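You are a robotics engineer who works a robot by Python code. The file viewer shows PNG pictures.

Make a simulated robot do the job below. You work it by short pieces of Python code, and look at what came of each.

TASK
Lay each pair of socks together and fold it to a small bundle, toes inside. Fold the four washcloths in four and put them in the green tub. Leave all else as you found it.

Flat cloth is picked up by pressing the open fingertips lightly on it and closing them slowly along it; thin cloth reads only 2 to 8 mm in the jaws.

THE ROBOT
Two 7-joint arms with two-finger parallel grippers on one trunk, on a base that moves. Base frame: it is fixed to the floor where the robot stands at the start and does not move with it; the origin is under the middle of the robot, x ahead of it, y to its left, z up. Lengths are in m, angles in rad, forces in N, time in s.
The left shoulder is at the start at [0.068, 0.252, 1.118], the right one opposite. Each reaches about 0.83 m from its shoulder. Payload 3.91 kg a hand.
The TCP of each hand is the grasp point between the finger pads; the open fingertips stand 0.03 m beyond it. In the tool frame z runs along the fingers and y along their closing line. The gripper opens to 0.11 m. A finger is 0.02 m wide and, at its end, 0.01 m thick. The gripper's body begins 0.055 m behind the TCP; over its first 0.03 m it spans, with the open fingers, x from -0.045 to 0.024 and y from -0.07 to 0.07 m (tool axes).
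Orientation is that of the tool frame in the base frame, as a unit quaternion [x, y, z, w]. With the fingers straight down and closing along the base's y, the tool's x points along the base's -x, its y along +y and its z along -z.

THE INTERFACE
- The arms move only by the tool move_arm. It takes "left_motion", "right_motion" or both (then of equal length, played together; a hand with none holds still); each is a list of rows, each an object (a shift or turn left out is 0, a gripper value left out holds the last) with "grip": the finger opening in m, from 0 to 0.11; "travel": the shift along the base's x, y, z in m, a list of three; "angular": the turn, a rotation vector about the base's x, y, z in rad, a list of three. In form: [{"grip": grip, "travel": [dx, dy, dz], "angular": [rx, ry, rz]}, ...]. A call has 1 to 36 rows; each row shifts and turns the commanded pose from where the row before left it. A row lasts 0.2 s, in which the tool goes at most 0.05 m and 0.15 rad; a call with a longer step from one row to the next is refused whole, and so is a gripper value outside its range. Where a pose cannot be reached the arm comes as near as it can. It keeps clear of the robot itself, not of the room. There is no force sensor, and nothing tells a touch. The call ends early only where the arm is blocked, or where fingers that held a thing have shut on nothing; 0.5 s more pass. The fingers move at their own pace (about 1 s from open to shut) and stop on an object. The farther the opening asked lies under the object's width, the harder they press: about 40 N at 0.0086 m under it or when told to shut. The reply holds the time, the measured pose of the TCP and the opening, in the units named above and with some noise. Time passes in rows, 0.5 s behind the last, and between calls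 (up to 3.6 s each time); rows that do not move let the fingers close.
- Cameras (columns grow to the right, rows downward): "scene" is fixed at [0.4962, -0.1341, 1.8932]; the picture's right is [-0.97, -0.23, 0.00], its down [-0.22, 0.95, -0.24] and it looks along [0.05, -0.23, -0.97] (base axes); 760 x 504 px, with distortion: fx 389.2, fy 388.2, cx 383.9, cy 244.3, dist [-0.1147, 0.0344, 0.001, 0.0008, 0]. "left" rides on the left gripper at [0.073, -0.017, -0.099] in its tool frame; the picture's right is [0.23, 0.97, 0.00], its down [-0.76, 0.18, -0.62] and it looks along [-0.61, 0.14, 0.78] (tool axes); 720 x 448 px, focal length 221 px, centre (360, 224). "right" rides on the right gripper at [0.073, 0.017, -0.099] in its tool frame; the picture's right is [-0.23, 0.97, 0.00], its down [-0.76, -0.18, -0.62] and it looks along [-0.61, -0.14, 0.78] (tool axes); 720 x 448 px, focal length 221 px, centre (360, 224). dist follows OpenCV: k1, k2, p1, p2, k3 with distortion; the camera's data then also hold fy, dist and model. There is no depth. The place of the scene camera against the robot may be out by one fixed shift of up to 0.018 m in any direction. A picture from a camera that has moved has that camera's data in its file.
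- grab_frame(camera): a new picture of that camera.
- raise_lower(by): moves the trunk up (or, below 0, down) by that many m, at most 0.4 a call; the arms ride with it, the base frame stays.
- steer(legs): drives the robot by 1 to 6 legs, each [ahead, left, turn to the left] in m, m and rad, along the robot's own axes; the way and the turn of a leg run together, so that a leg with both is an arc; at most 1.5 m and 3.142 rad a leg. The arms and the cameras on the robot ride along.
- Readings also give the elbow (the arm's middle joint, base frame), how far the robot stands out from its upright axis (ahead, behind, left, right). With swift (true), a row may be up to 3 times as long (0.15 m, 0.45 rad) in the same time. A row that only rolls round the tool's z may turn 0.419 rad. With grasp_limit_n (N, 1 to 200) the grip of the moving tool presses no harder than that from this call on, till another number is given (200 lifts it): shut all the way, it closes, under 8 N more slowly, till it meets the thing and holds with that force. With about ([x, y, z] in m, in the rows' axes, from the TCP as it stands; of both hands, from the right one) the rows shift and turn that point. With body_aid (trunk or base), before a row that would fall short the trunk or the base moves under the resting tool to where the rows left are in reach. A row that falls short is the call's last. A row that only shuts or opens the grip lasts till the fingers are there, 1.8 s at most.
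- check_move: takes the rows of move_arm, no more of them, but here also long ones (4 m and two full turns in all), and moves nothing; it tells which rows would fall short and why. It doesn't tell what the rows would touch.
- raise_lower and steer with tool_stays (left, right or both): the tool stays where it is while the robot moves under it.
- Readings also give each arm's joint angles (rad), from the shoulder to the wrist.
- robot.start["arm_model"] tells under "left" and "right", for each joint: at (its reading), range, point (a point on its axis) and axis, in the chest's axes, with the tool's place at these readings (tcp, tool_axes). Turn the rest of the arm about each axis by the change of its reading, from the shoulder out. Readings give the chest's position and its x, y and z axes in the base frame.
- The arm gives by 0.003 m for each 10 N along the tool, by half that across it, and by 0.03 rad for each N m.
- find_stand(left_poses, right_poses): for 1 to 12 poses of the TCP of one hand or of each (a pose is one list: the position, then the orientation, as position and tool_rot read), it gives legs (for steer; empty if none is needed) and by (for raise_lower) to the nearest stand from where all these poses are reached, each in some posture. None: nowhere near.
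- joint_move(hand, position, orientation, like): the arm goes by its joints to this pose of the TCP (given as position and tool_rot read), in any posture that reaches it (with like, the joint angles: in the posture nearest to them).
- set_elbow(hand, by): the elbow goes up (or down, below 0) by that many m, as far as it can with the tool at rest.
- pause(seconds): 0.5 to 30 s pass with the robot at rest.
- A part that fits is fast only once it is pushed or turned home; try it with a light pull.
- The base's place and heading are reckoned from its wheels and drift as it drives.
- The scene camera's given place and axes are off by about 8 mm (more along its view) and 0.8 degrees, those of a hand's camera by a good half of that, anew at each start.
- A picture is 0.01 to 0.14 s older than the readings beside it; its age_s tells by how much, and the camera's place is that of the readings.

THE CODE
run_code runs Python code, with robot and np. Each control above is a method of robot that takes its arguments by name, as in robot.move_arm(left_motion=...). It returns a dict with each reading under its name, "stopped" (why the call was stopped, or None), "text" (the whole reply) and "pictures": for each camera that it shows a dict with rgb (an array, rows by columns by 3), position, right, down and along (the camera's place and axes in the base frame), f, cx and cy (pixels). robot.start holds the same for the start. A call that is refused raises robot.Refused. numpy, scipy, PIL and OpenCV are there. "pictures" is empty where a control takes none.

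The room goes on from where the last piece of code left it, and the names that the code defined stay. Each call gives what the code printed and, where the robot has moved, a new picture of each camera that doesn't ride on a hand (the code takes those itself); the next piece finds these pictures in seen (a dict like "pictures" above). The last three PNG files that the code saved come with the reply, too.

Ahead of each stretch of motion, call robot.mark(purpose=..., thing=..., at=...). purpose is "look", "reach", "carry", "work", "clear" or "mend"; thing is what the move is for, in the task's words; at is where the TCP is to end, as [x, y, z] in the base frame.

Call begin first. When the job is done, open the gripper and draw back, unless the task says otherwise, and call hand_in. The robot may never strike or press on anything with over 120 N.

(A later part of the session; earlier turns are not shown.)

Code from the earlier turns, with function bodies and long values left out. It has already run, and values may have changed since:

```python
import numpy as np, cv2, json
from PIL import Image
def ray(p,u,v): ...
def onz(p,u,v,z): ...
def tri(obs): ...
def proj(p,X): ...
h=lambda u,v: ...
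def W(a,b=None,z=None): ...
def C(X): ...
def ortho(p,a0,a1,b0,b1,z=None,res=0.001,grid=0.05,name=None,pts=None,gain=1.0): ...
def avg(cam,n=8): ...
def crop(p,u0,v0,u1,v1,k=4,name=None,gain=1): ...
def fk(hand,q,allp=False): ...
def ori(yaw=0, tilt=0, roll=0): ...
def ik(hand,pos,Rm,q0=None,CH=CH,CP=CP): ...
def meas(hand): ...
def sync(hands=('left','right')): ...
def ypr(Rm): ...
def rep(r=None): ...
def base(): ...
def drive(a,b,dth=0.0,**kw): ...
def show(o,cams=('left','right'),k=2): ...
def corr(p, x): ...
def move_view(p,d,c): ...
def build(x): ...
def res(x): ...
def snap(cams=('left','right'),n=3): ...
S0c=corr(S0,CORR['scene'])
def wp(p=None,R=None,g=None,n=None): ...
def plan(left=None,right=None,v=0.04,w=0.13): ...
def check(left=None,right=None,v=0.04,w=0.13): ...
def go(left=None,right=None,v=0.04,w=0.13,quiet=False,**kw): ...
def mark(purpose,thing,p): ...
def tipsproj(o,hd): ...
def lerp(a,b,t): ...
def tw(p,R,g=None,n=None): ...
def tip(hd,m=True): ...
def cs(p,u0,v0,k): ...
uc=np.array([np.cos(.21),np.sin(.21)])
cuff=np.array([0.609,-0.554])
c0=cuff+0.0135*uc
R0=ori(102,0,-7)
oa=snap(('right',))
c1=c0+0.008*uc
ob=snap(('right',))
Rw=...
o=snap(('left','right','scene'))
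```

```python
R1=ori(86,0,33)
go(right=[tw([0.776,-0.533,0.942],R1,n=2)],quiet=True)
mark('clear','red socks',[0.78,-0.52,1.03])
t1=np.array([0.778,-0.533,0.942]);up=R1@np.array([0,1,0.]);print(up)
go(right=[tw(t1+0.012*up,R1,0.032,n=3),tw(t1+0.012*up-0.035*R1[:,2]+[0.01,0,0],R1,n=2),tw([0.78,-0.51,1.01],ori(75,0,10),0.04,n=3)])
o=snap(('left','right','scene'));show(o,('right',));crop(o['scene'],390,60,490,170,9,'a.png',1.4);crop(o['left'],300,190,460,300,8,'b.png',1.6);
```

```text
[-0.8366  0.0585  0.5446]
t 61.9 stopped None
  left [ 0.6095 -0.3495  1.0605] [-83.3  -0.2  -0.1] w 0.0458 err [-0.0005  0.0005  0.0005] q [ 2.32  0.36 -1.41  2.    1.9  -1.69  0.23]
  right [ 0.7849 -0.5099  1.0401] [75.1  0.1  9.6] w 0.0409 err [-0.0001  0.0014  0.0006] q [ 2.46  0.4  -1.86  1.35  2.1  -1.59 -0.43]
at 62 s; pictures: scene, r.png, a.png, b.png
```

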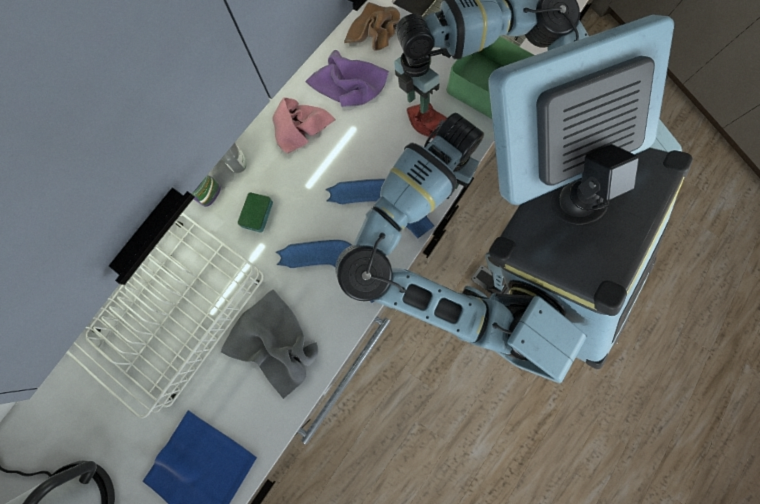

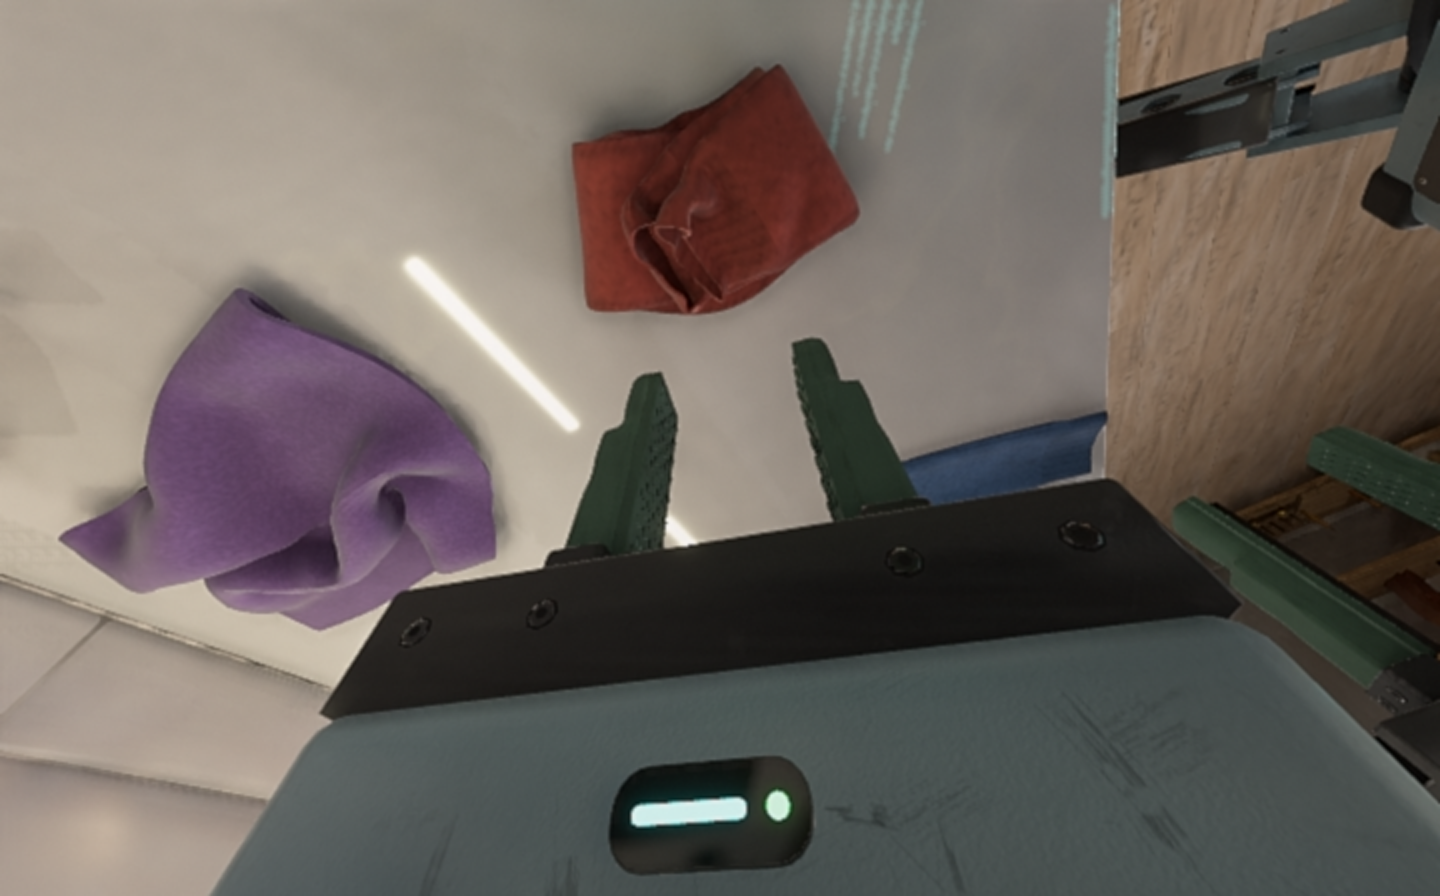

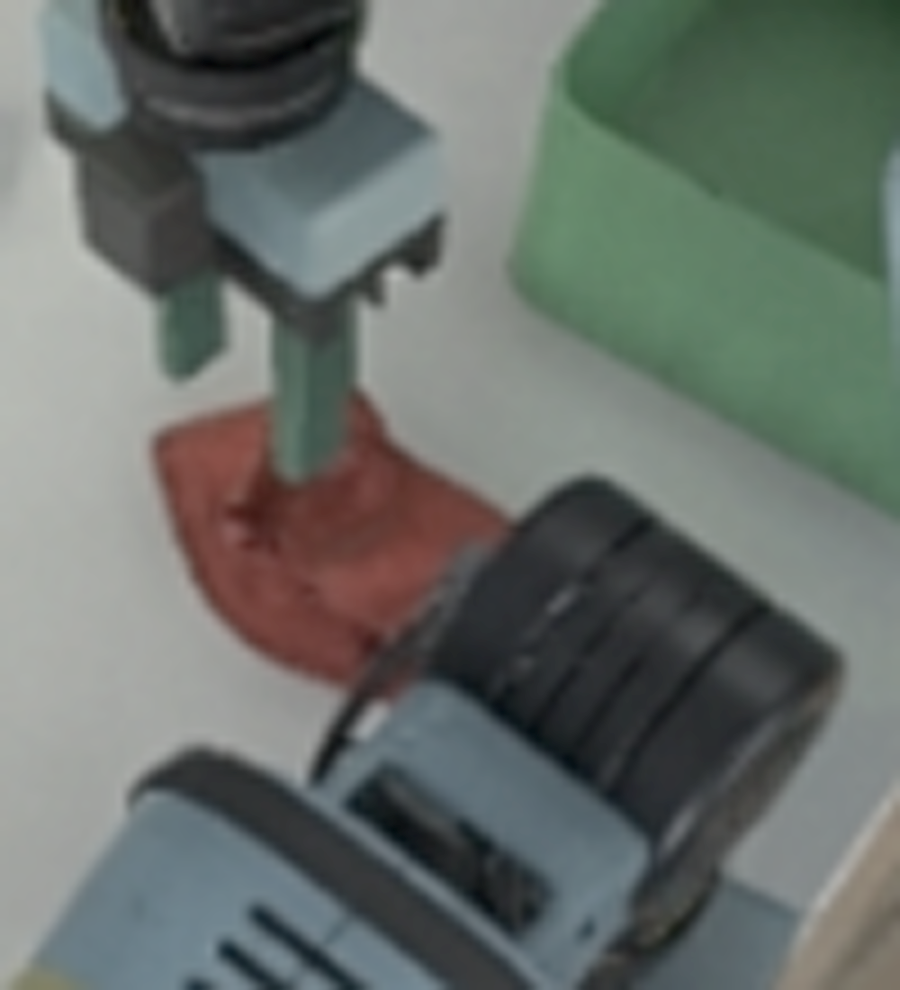

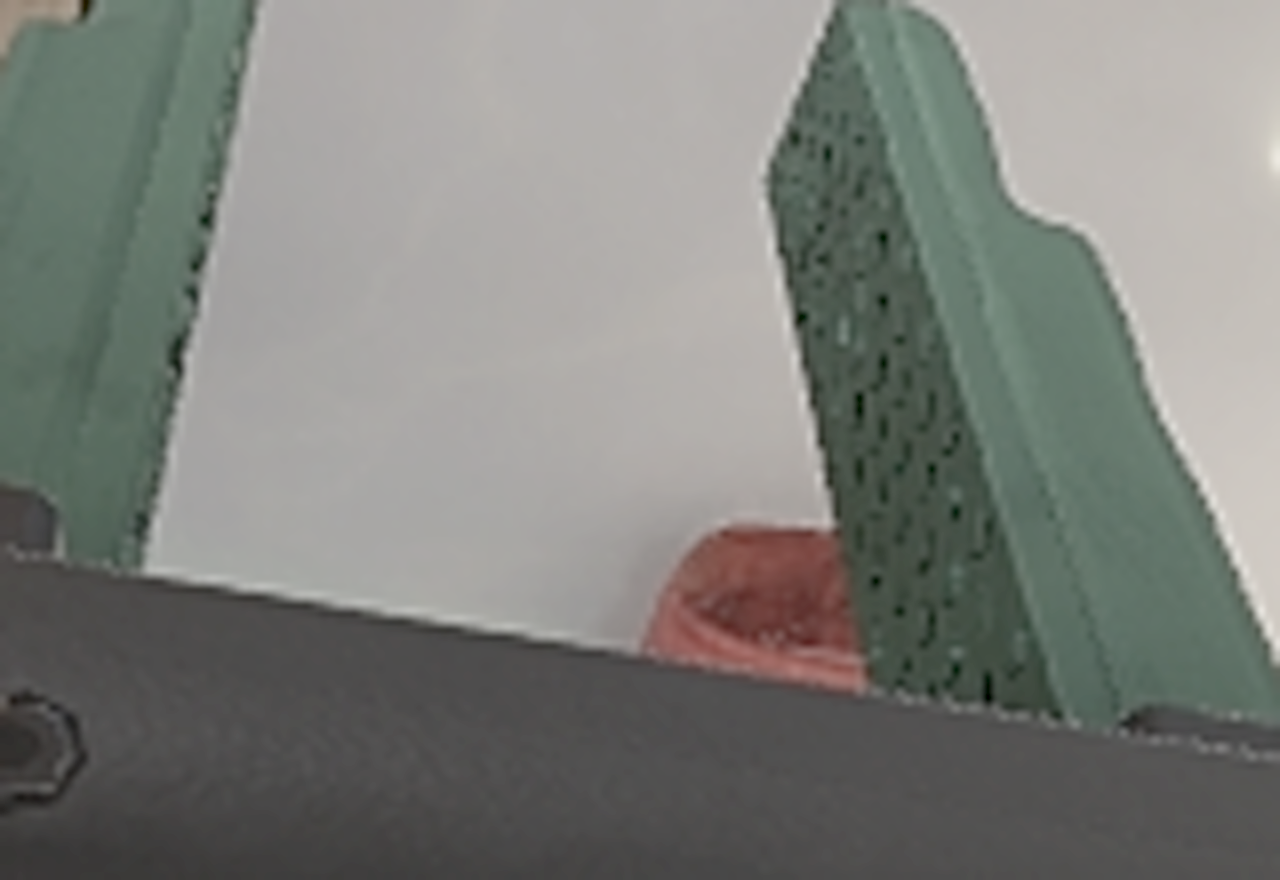

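```python
ortho(o['right'],0.66,0.86,-0.64,-0.44,res=0.00025,grid=0.05,z=0.925,gain=1.6,name='o.png');
crop(o['right'],270,20,445,170,7,'b.png',1.8);
```

```text
at 62 s; pictures: o.png, b.png
```

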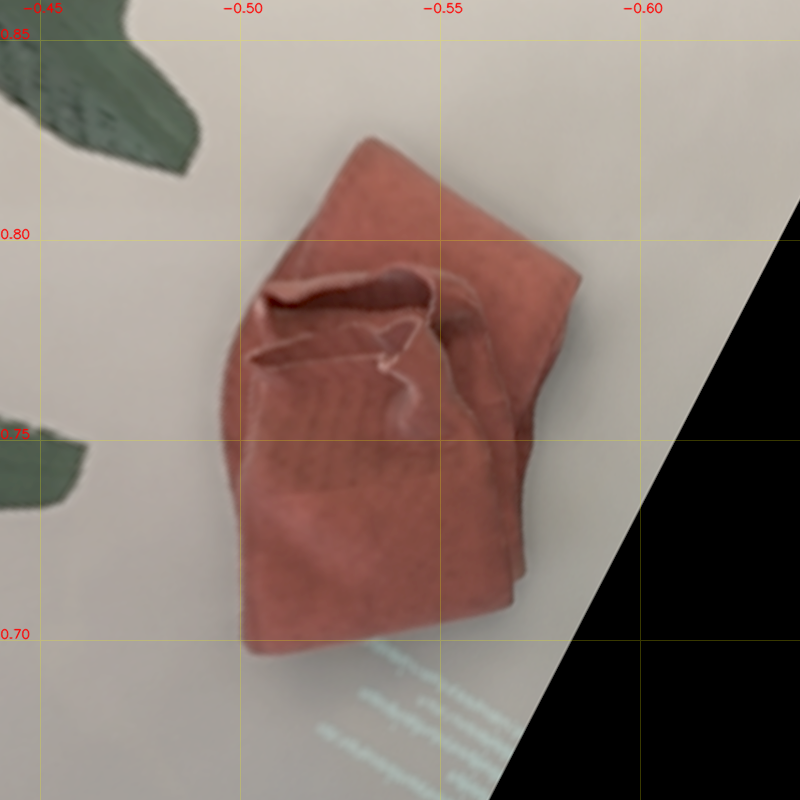

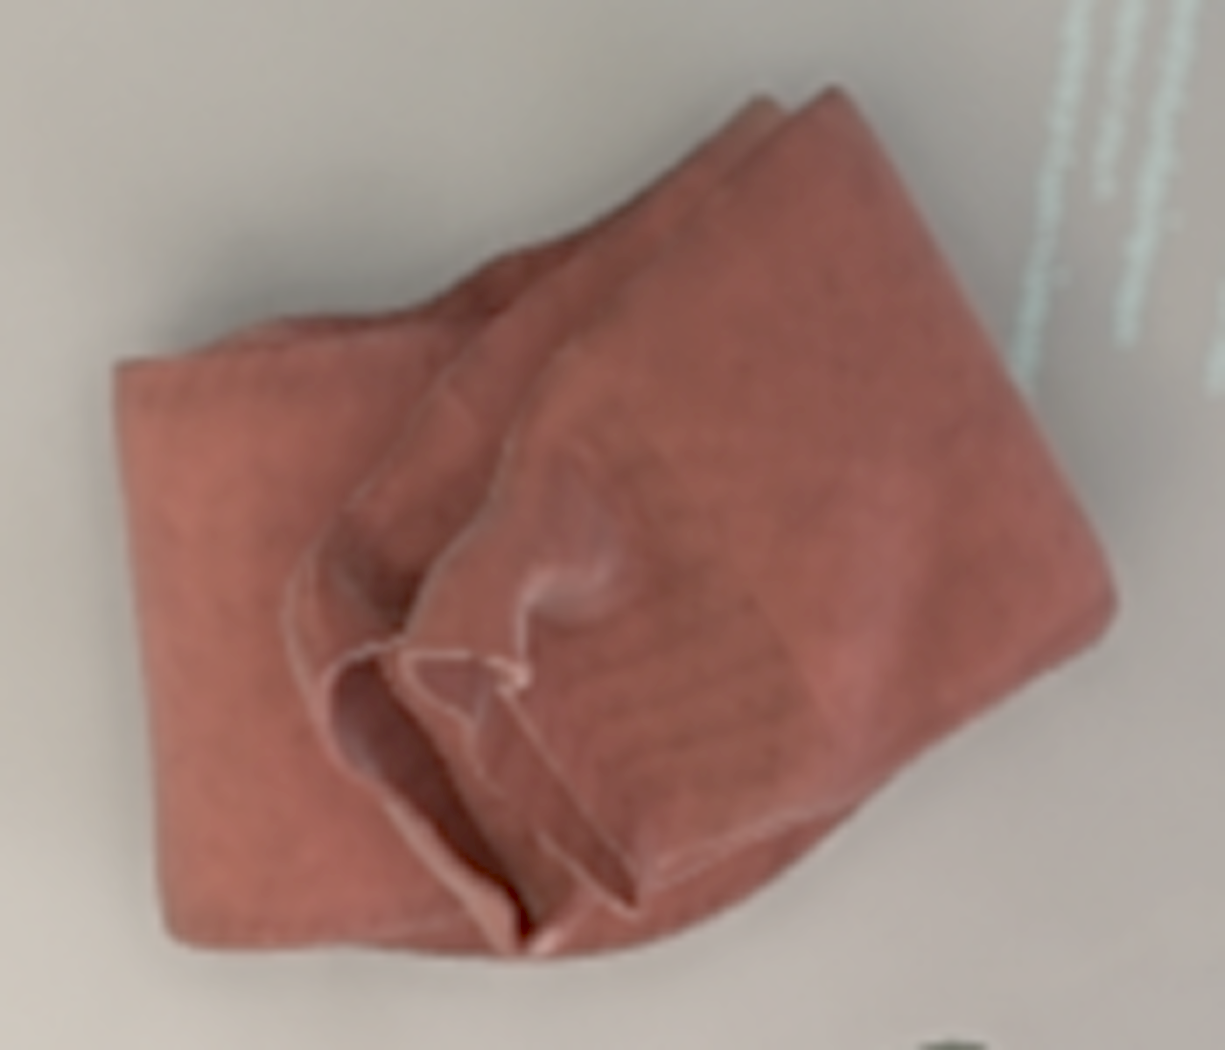

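```python
mark('reach','blue sock',[0.61,-0.14,1.06])
drive(0.24,-0.17)
o=snap(('left','right','scene'));show(o)
a=ortho(o['left'],0.54,0.92,-0.36,0.08,res=0.0006,grid=0.05,z=0.916,gain=1.4);b=ortho(o['right'],0.54,0.92,-0.36,0.08,res=0.0006,grid=0.05,z=0.916,gain=1.4)
Image.fromarray(np.hstack([a,b])).save('o.png')
```

```text
t 64.4 stopped None
  left [ 0.6124 -0.1435  1.0609] [-83.2  -0.2  -0.1] w 0.0458 err [0. 0. 0.] q [ 2.32  0.36 -1.41  2.    1.9  -1.69  0.23]
  right [ 0.7883 -0.3037  1.0399] [75.3  0.1  9.7] w 0.0409 err [0. 0. 0.] q [ 2.45  0.4  -1.86  1.35  2.1  -1.59 -0.43]
base (array([ 0.2385, -0.177 ]), np.float64(-0.006971515585179444)) [0.64, 0.3, 0.4, 0.43]
at 64 s; pictures: scene, l.png, r.png, o.png
```

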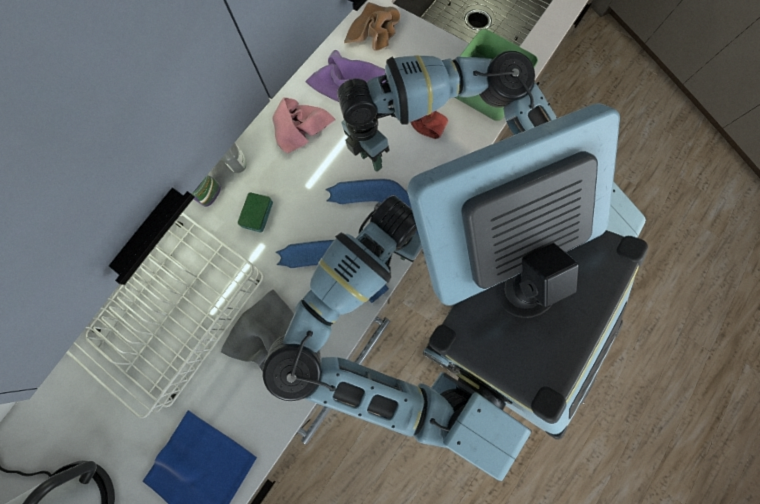

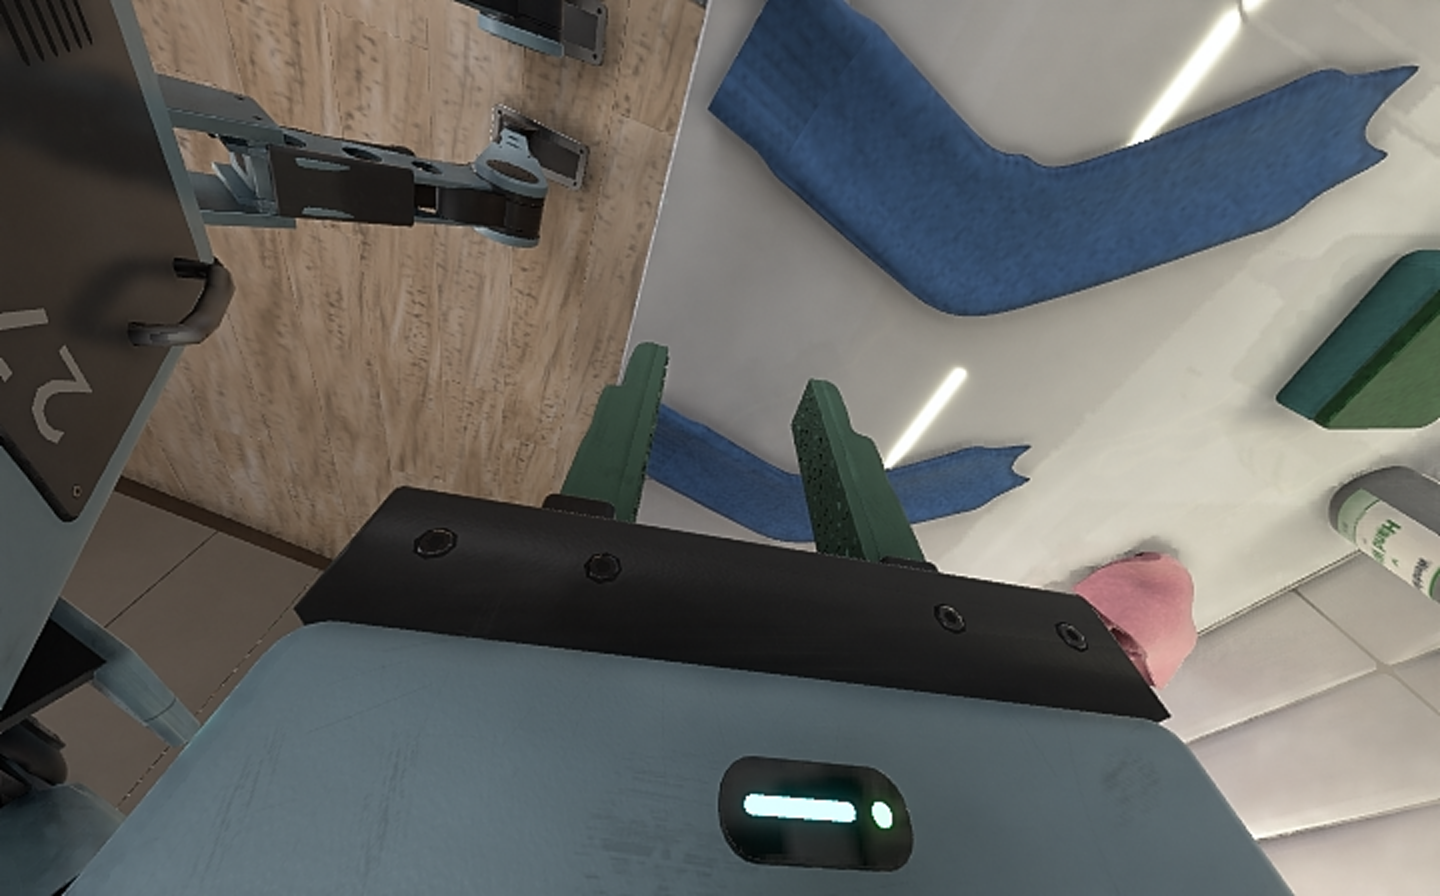

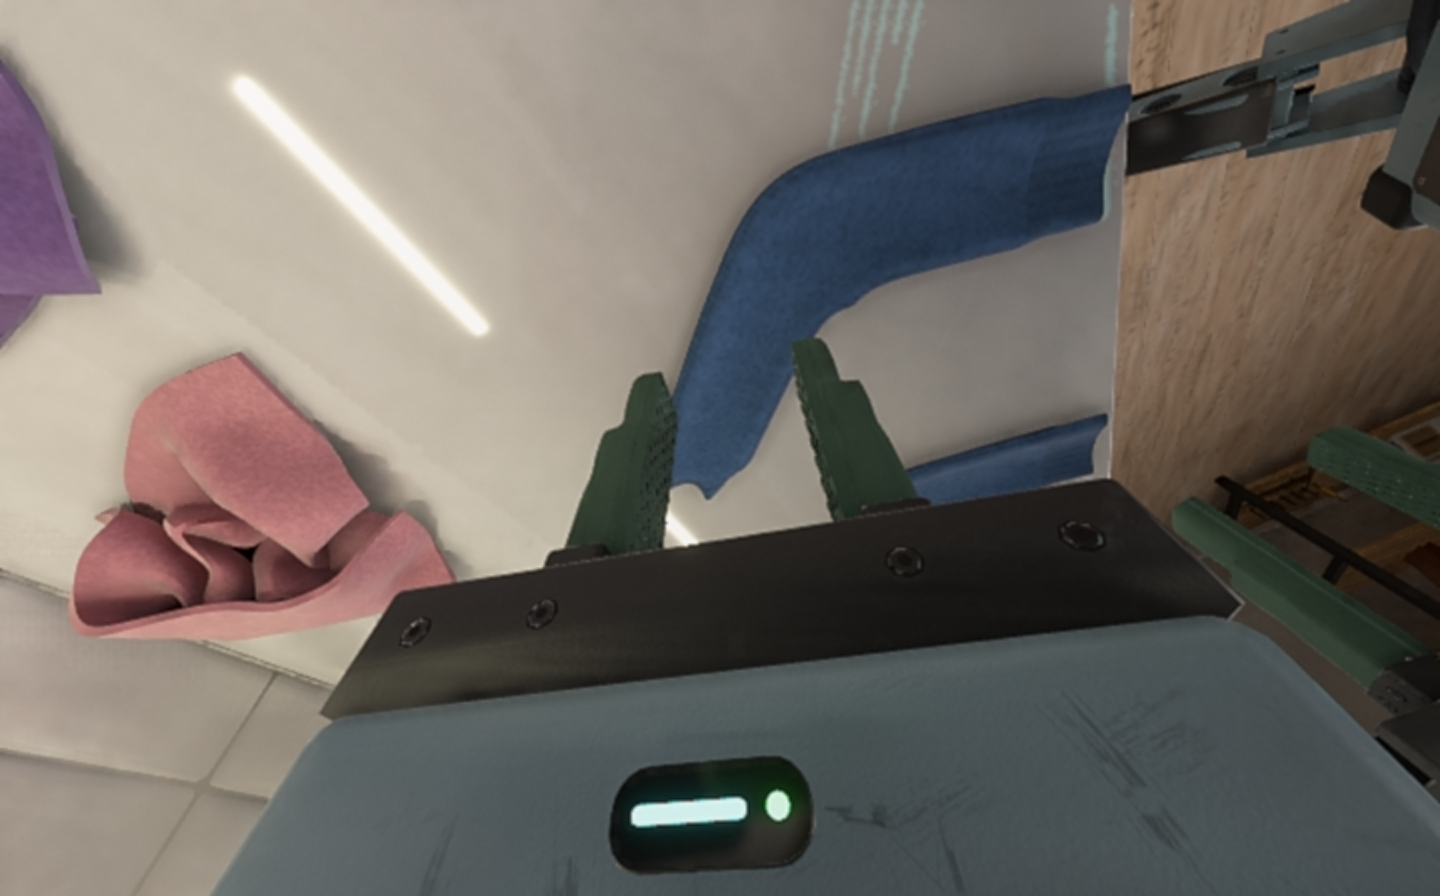

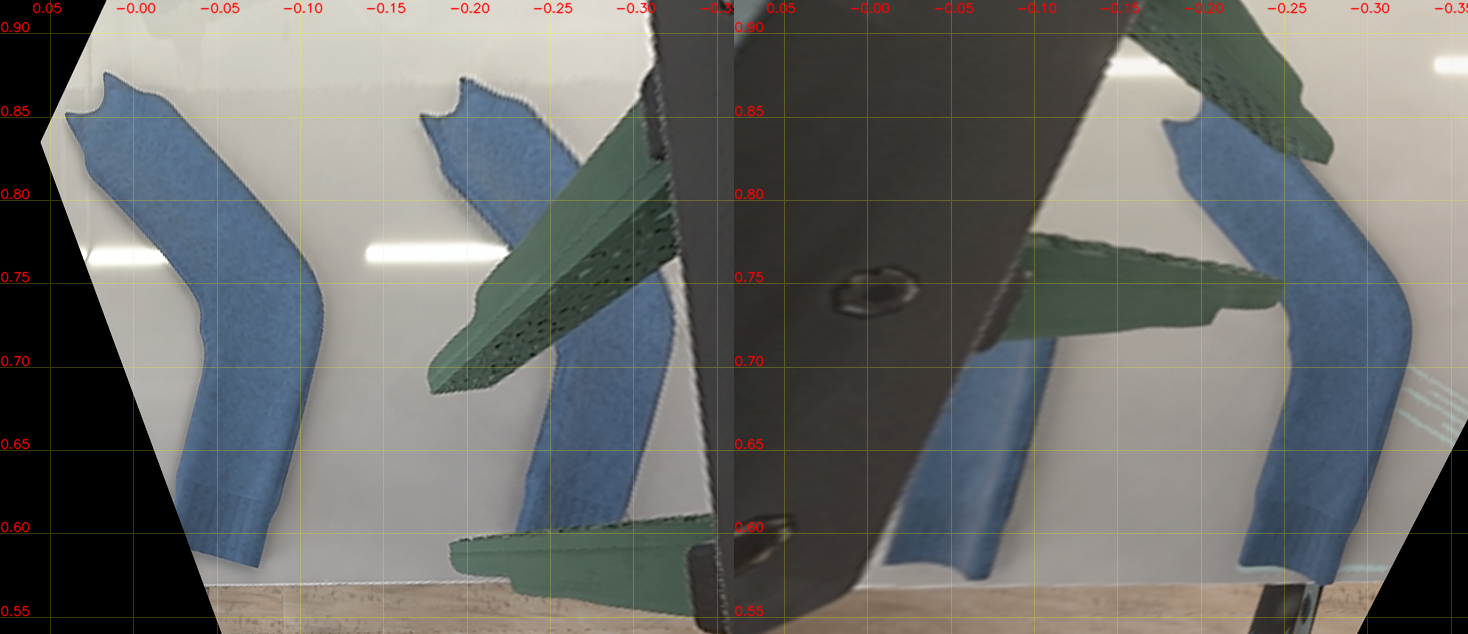

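```python
U=lambda d:np.array([np.cos(np.radians(d)),np.sin(np.radians(d))])
gr=np.array([0.578,-0.252])+0.032*U(-15);gl=np.array([0.862,-0.184])-0.043*U(41)
mark('reach','blue sock',[*gl,0.943])
Lw=[tw([0.73,-0.12,1.01],ori(-68),0.035),tw([0.815,-0.19,0.965],ori(-53),0.03),tw([*gl,0.93],ori(-49),n=2),tw([*gl,0.9125],ori(-49),n=2)]
Rw=[tw([0.69,-0.33,1.0],ori(75,0,3),0.035),tw([0.62,-0.28,0.965],ori(75),0.03),tw([*gr,0.93],ori(75),n=2),tw([*gr,0.9125],ori(75),n=2)]
check(Lw,Rw)
go(Lw,Rw);print(tip('left'),tip('right'))
o=snap()
def two(o,name='a.png',box=(240,100,500,270),k=3,gain=1.6):
    Image.fromarray(np.hstack([crop(o['left'],*box,k,gain=gain),crop(o['right'],*box,k,gain=gain)])).save(name)
two(o)
```

```text
11 rows: every row is in reach
t 67.1 stopped None
  left [ 0.8297 -0.2111  0.9431] [-49.2   0.1  -0.2] w 0.0289 err [0.0001 0.0011 0.0006] q [ 2.11 -0.04 -1.6   0.96  1.63 -1.57  0.14]
  right [ 0.6085 -0.2587  0.9462] [75.   0.2 -0.2] w 0.0289 err [-0.0004  0.0016  0.0037] q [ 2.5   0.45 -1.96  2.19  1.8  -1.2   0.31]
[ 0.8296 -0.2113  0.9131] [ 0.6086 -0.2586  0.9162]
at 67 s; pictures: scene, a.png
```

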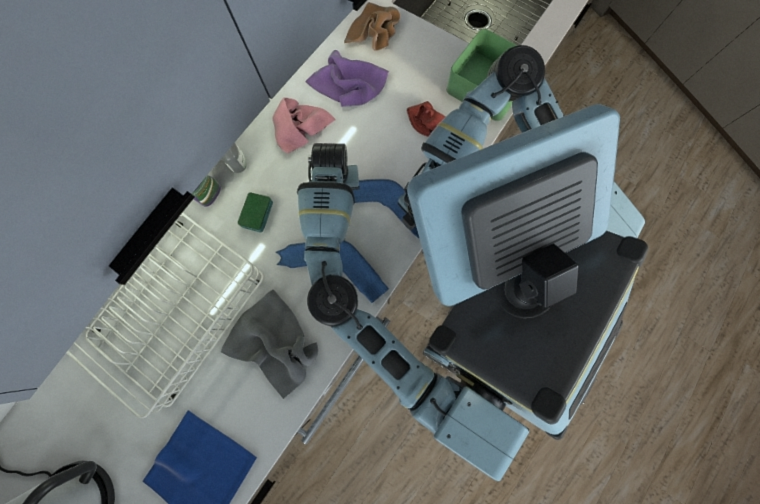

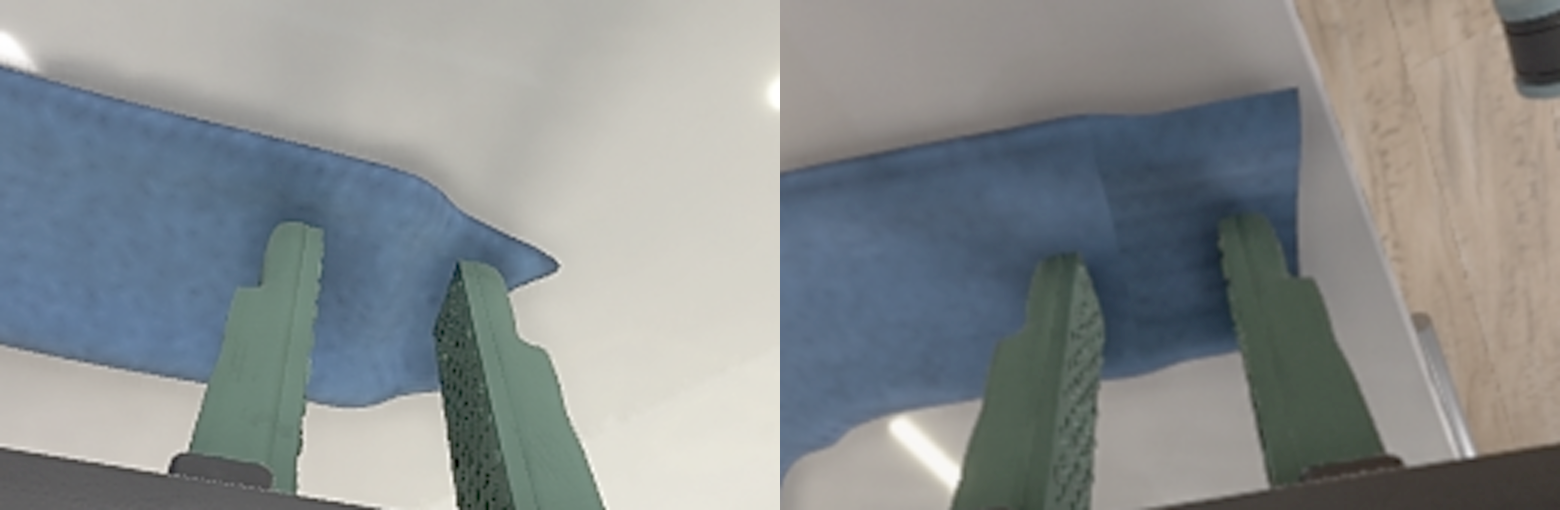

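```python
gl2=gl-0.012*U(41);gr2=gr+0.012*U(-15)
go([tw([*gl,0.910],ori(-49),n=1),tw([*gl2,0.910],ori(-49),0.0,n=7),wp(n=2)],[wp(n=1),tw([*gr2,0.913],ori(75),0.0,n=7),wp(n=2)])
tl=np.array([0.864,0.029])-0.055*U(41);tr=np.array([0.584,-0.048])+0.044*U(-13)
mark('carry','blue sock',[*tl,0.95])
Lw=[tw([*gl2,0.95],ori(-49),n=2),tw([*lerp(gl2,tl,.15),0.985],ori(-49)),tw([*lerp(gl2,tl,.72),0.985],ori(-52)),tw([*lerp(gl2,tl,.88),0.96],ori(-54))]
Rw=[tw([*gr2,0.95],ori(75),n=2),tw([*lerp(gr2,tr,.15),0.985],ori(75)),tw([*lerp(gr2,tr,.72),0.985],ori(76)),tw([*lerp(gr2,tr,.88),0.96],ori(77))]
check(Lw+[tw([*tl,0.92],ori(-54))],Rw+[tw([*tr,0.92],ori(77))],v=0.03)
go(Lw,Rw,v=0.03)
o=snap();show(o)
```

```text
t 69.6 stopped None
  left [ 0.8209 -0.2188  0.9431] [-49.2   0.4   0. ] w 0.0025 err [0.0004 0.0013 0.0031] q [ 2.11 -0.04 -1.6   1.    1.62 -1.56  0.18]
  right [ 0.6198 -0.261   0.9458] [75.1  0.4  0. ] w 0.0049 err [-0.0007  0.0024  0.0028] q [ 2.49  0.46 -1.96  2.16  1.8  -1.21  0.27]
13 rows: every row is in reach
t 72.3 stopped None
  left [ 0.8224 -0.0313  0.9898] [-53.8   0.1   0.1] w 0.0025 err [ 0.0002  0.0013 -0.0002] q [ 2.18  0.47 -1.57  1.4   1.66 -1.64 -0.  ]
  right [ 0.6264 -0.0811  0.99  ] [76.9 -0.3  0. ] w 0.0047 err [0.0003 0.0014 0.    ] q [ 2.49 -0.06 -1.8   1.66  1.99 -1.31  0.26]
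at 72 s; pictures: scene, l.png, r.png
```

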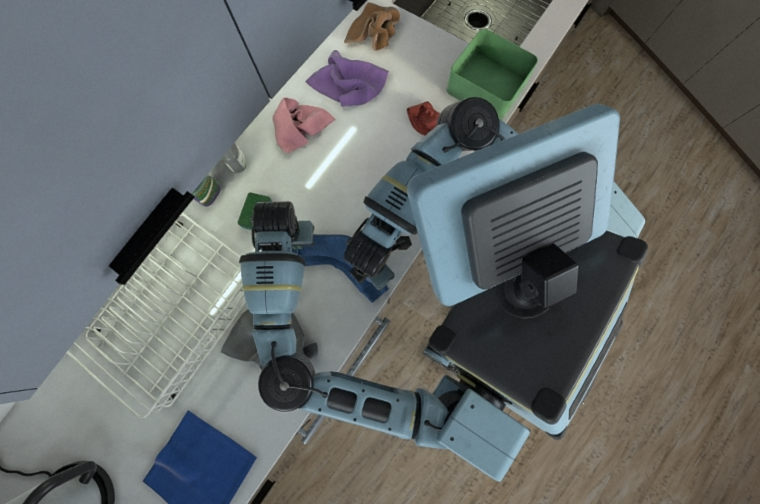

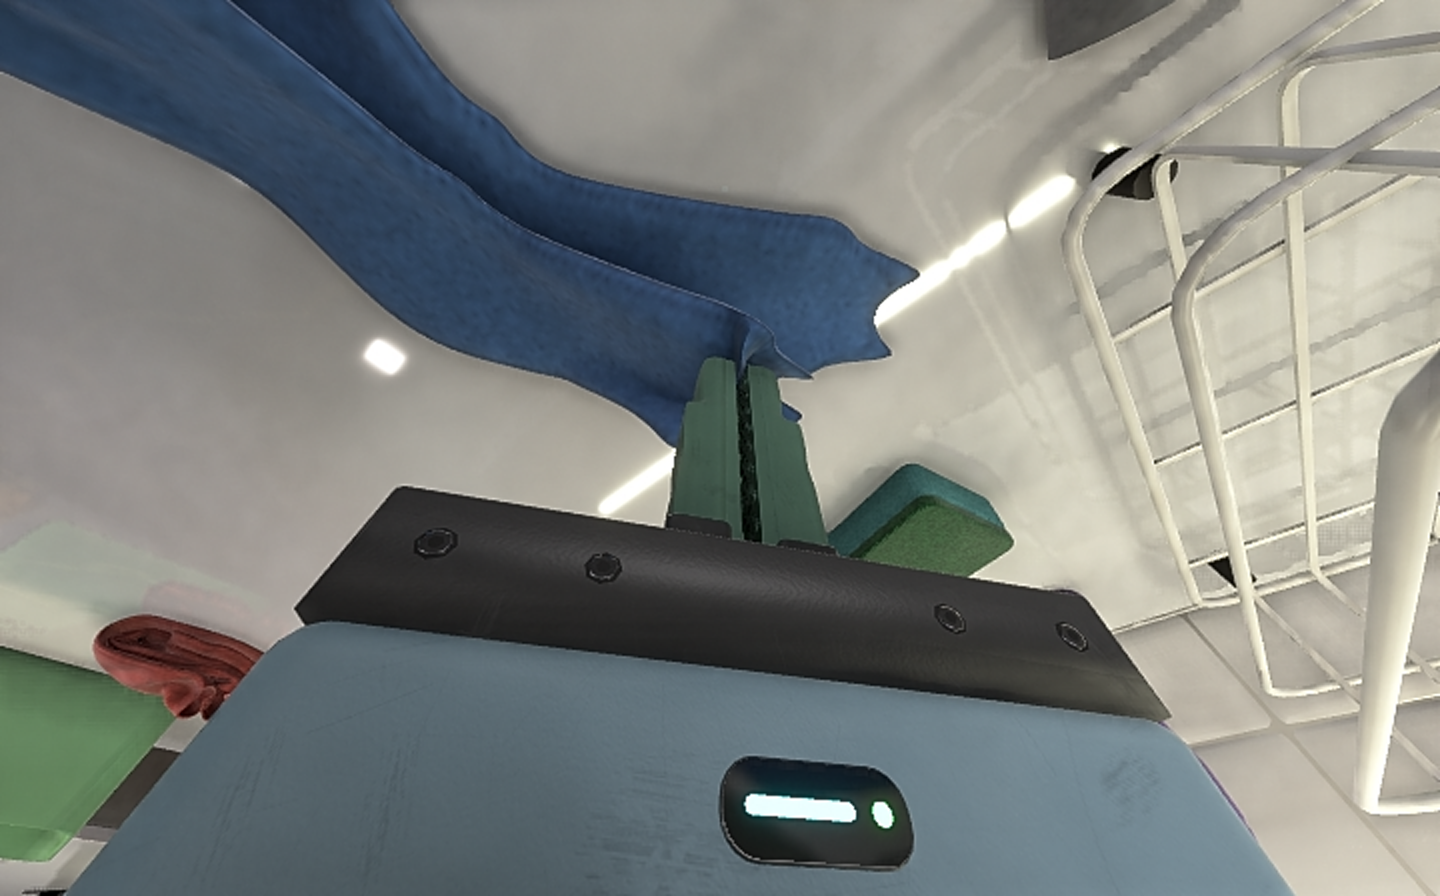

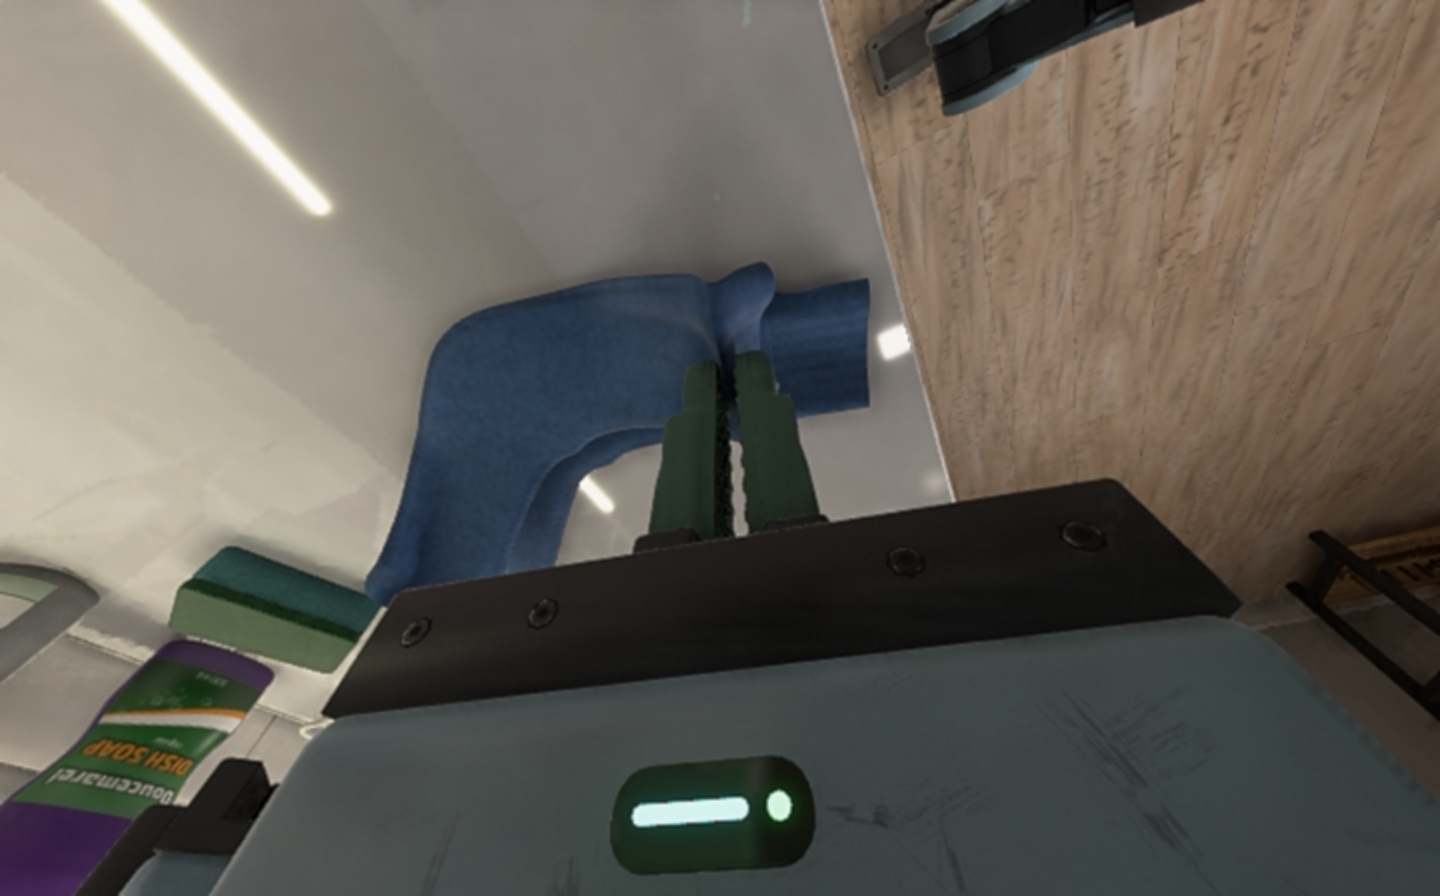

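```python
def onb(p,u,v,b):
    o_,d=ray(p,u,v);o_=C(o_);d=C(d);return o_+d*(b-o_[1])/d[1]
for uv in [(1072,240),(1195,600),(1183,295),(1268,690),(1405,440),(1372,803)]:
    print(uv,[onb(o['left'],*h(*uv),b) for b in(0.07,0.078)])
print(C(onz(o['left'],*h(1072,240),0.925)),C(o['left']['position']))
ortho(S0c,0.78,0.98,-0.02,0.2,res=0.0003,grid=0.05,z=1.01,name='o.png');
```

```text
(1072, 240) [array([0.844 , 0.07  , 0.9654]), array([0.8567, 0.078 , 0.9457])]
(1195, 600) [array([1.0506, 0.07  , 0.9685]), array([1.0959, 0.078 , 0.9493])]
(1183, 295) [array([0.847 , 0.07  , 1.0003]), array([0.8601, 0.078 , 0.9862])]
(1268, 690) [array([1.0692, 0.07  , 1.003 ]), array([1.1175, 0.078 , 0.9893])]
(1405, 440) [array([0.8575, 0.07  , 1.038 ]), array([0.8724, 0.078 , 1.0298])]
(1372, 803) [array([1.0694, 0.07  , 1.0421]), array([1.1177, 0.078 , 1.0346])]
[0.8701 0.0864 0.925 ] [0.7636 0.0193 1.0901]
at 72 s; pictures: o.png
```

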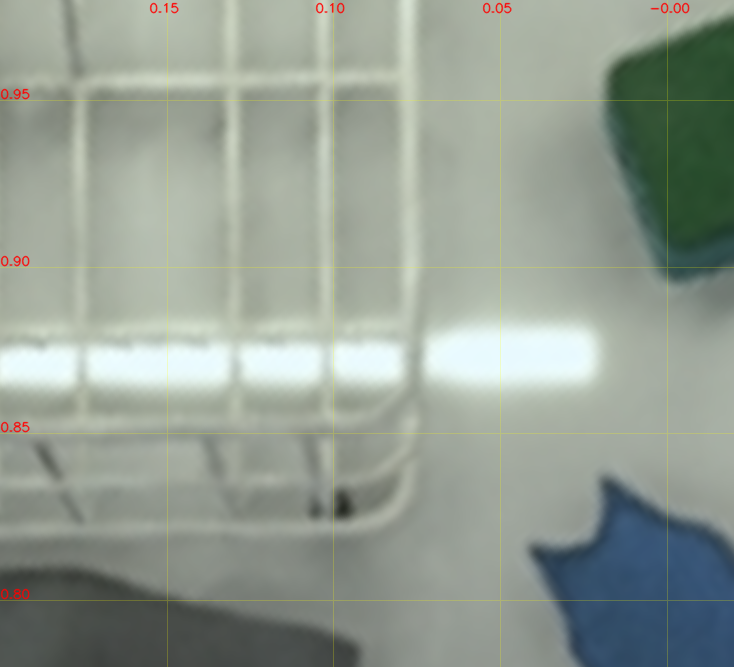

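```python
go([tw([*lerp(gl2,tl,.97),0.94],ori(-53),n=2),tw([*tl,0.919],ori(-52),n=2)],[tw([*lerp(gr2,tr,.97),0.94],ori(77),n=2),tw([*tr,0.922],ori(77),n=2)],quiet=True)
oa=snap()
mark('clear','blue sock',[0.83,-0.01,1.01])
tl2=tl+0.013*U(39);tr2=tr-0.013*U(-13)
go([tw([*tl2,0.9175],ori(-52),0.032,n=4),tw([*tl2,0.95],ori(-52),0.035,n=2),tw([0.835,0.0,0.985],ori(-62),n=2)],[tw([*tr2,0.9205],ori(77),0.032,n=4),tw([*tr2,0.95],ori(77),0.035,n=2),tw([0.615,-0.11,1.01],ori(77),n=2)])
o=snap();show(o)
a=ortho(o['left'],0.56,0.90,-0.16,0.08,res=0.0004,grid=0.05,z=0.919,gain=1.5);b=ortho(o['right'],0.56,0.90,-0.16,0.08,res=0.0004,grid=0.05,z=0.919,gain=1.5)
Image.fromarray(np.hstack([a,b])).save('o.png')
```

```text
t 75.9 stopped None
  left [0.8355 0.0011 1.0146] [-61.8   0.2  -0.1] w 0.0346 err [ 0.0005  0.0011 -0.0004] q [ 2.22  0.5  -1.55  1.33  1.68 -1.69 -0.24]
  right [ 0.6149 -0.1093  1.0401] [76.9 -0.  -0.3] w 0.0348 err [-0.0001  0.0007  0.0001] q [ 2.59  0.04 -1.74  1.74  2.07 -1.36  0.26]
at 76 s; pictures: scene, l.png, r.png, o.png
```

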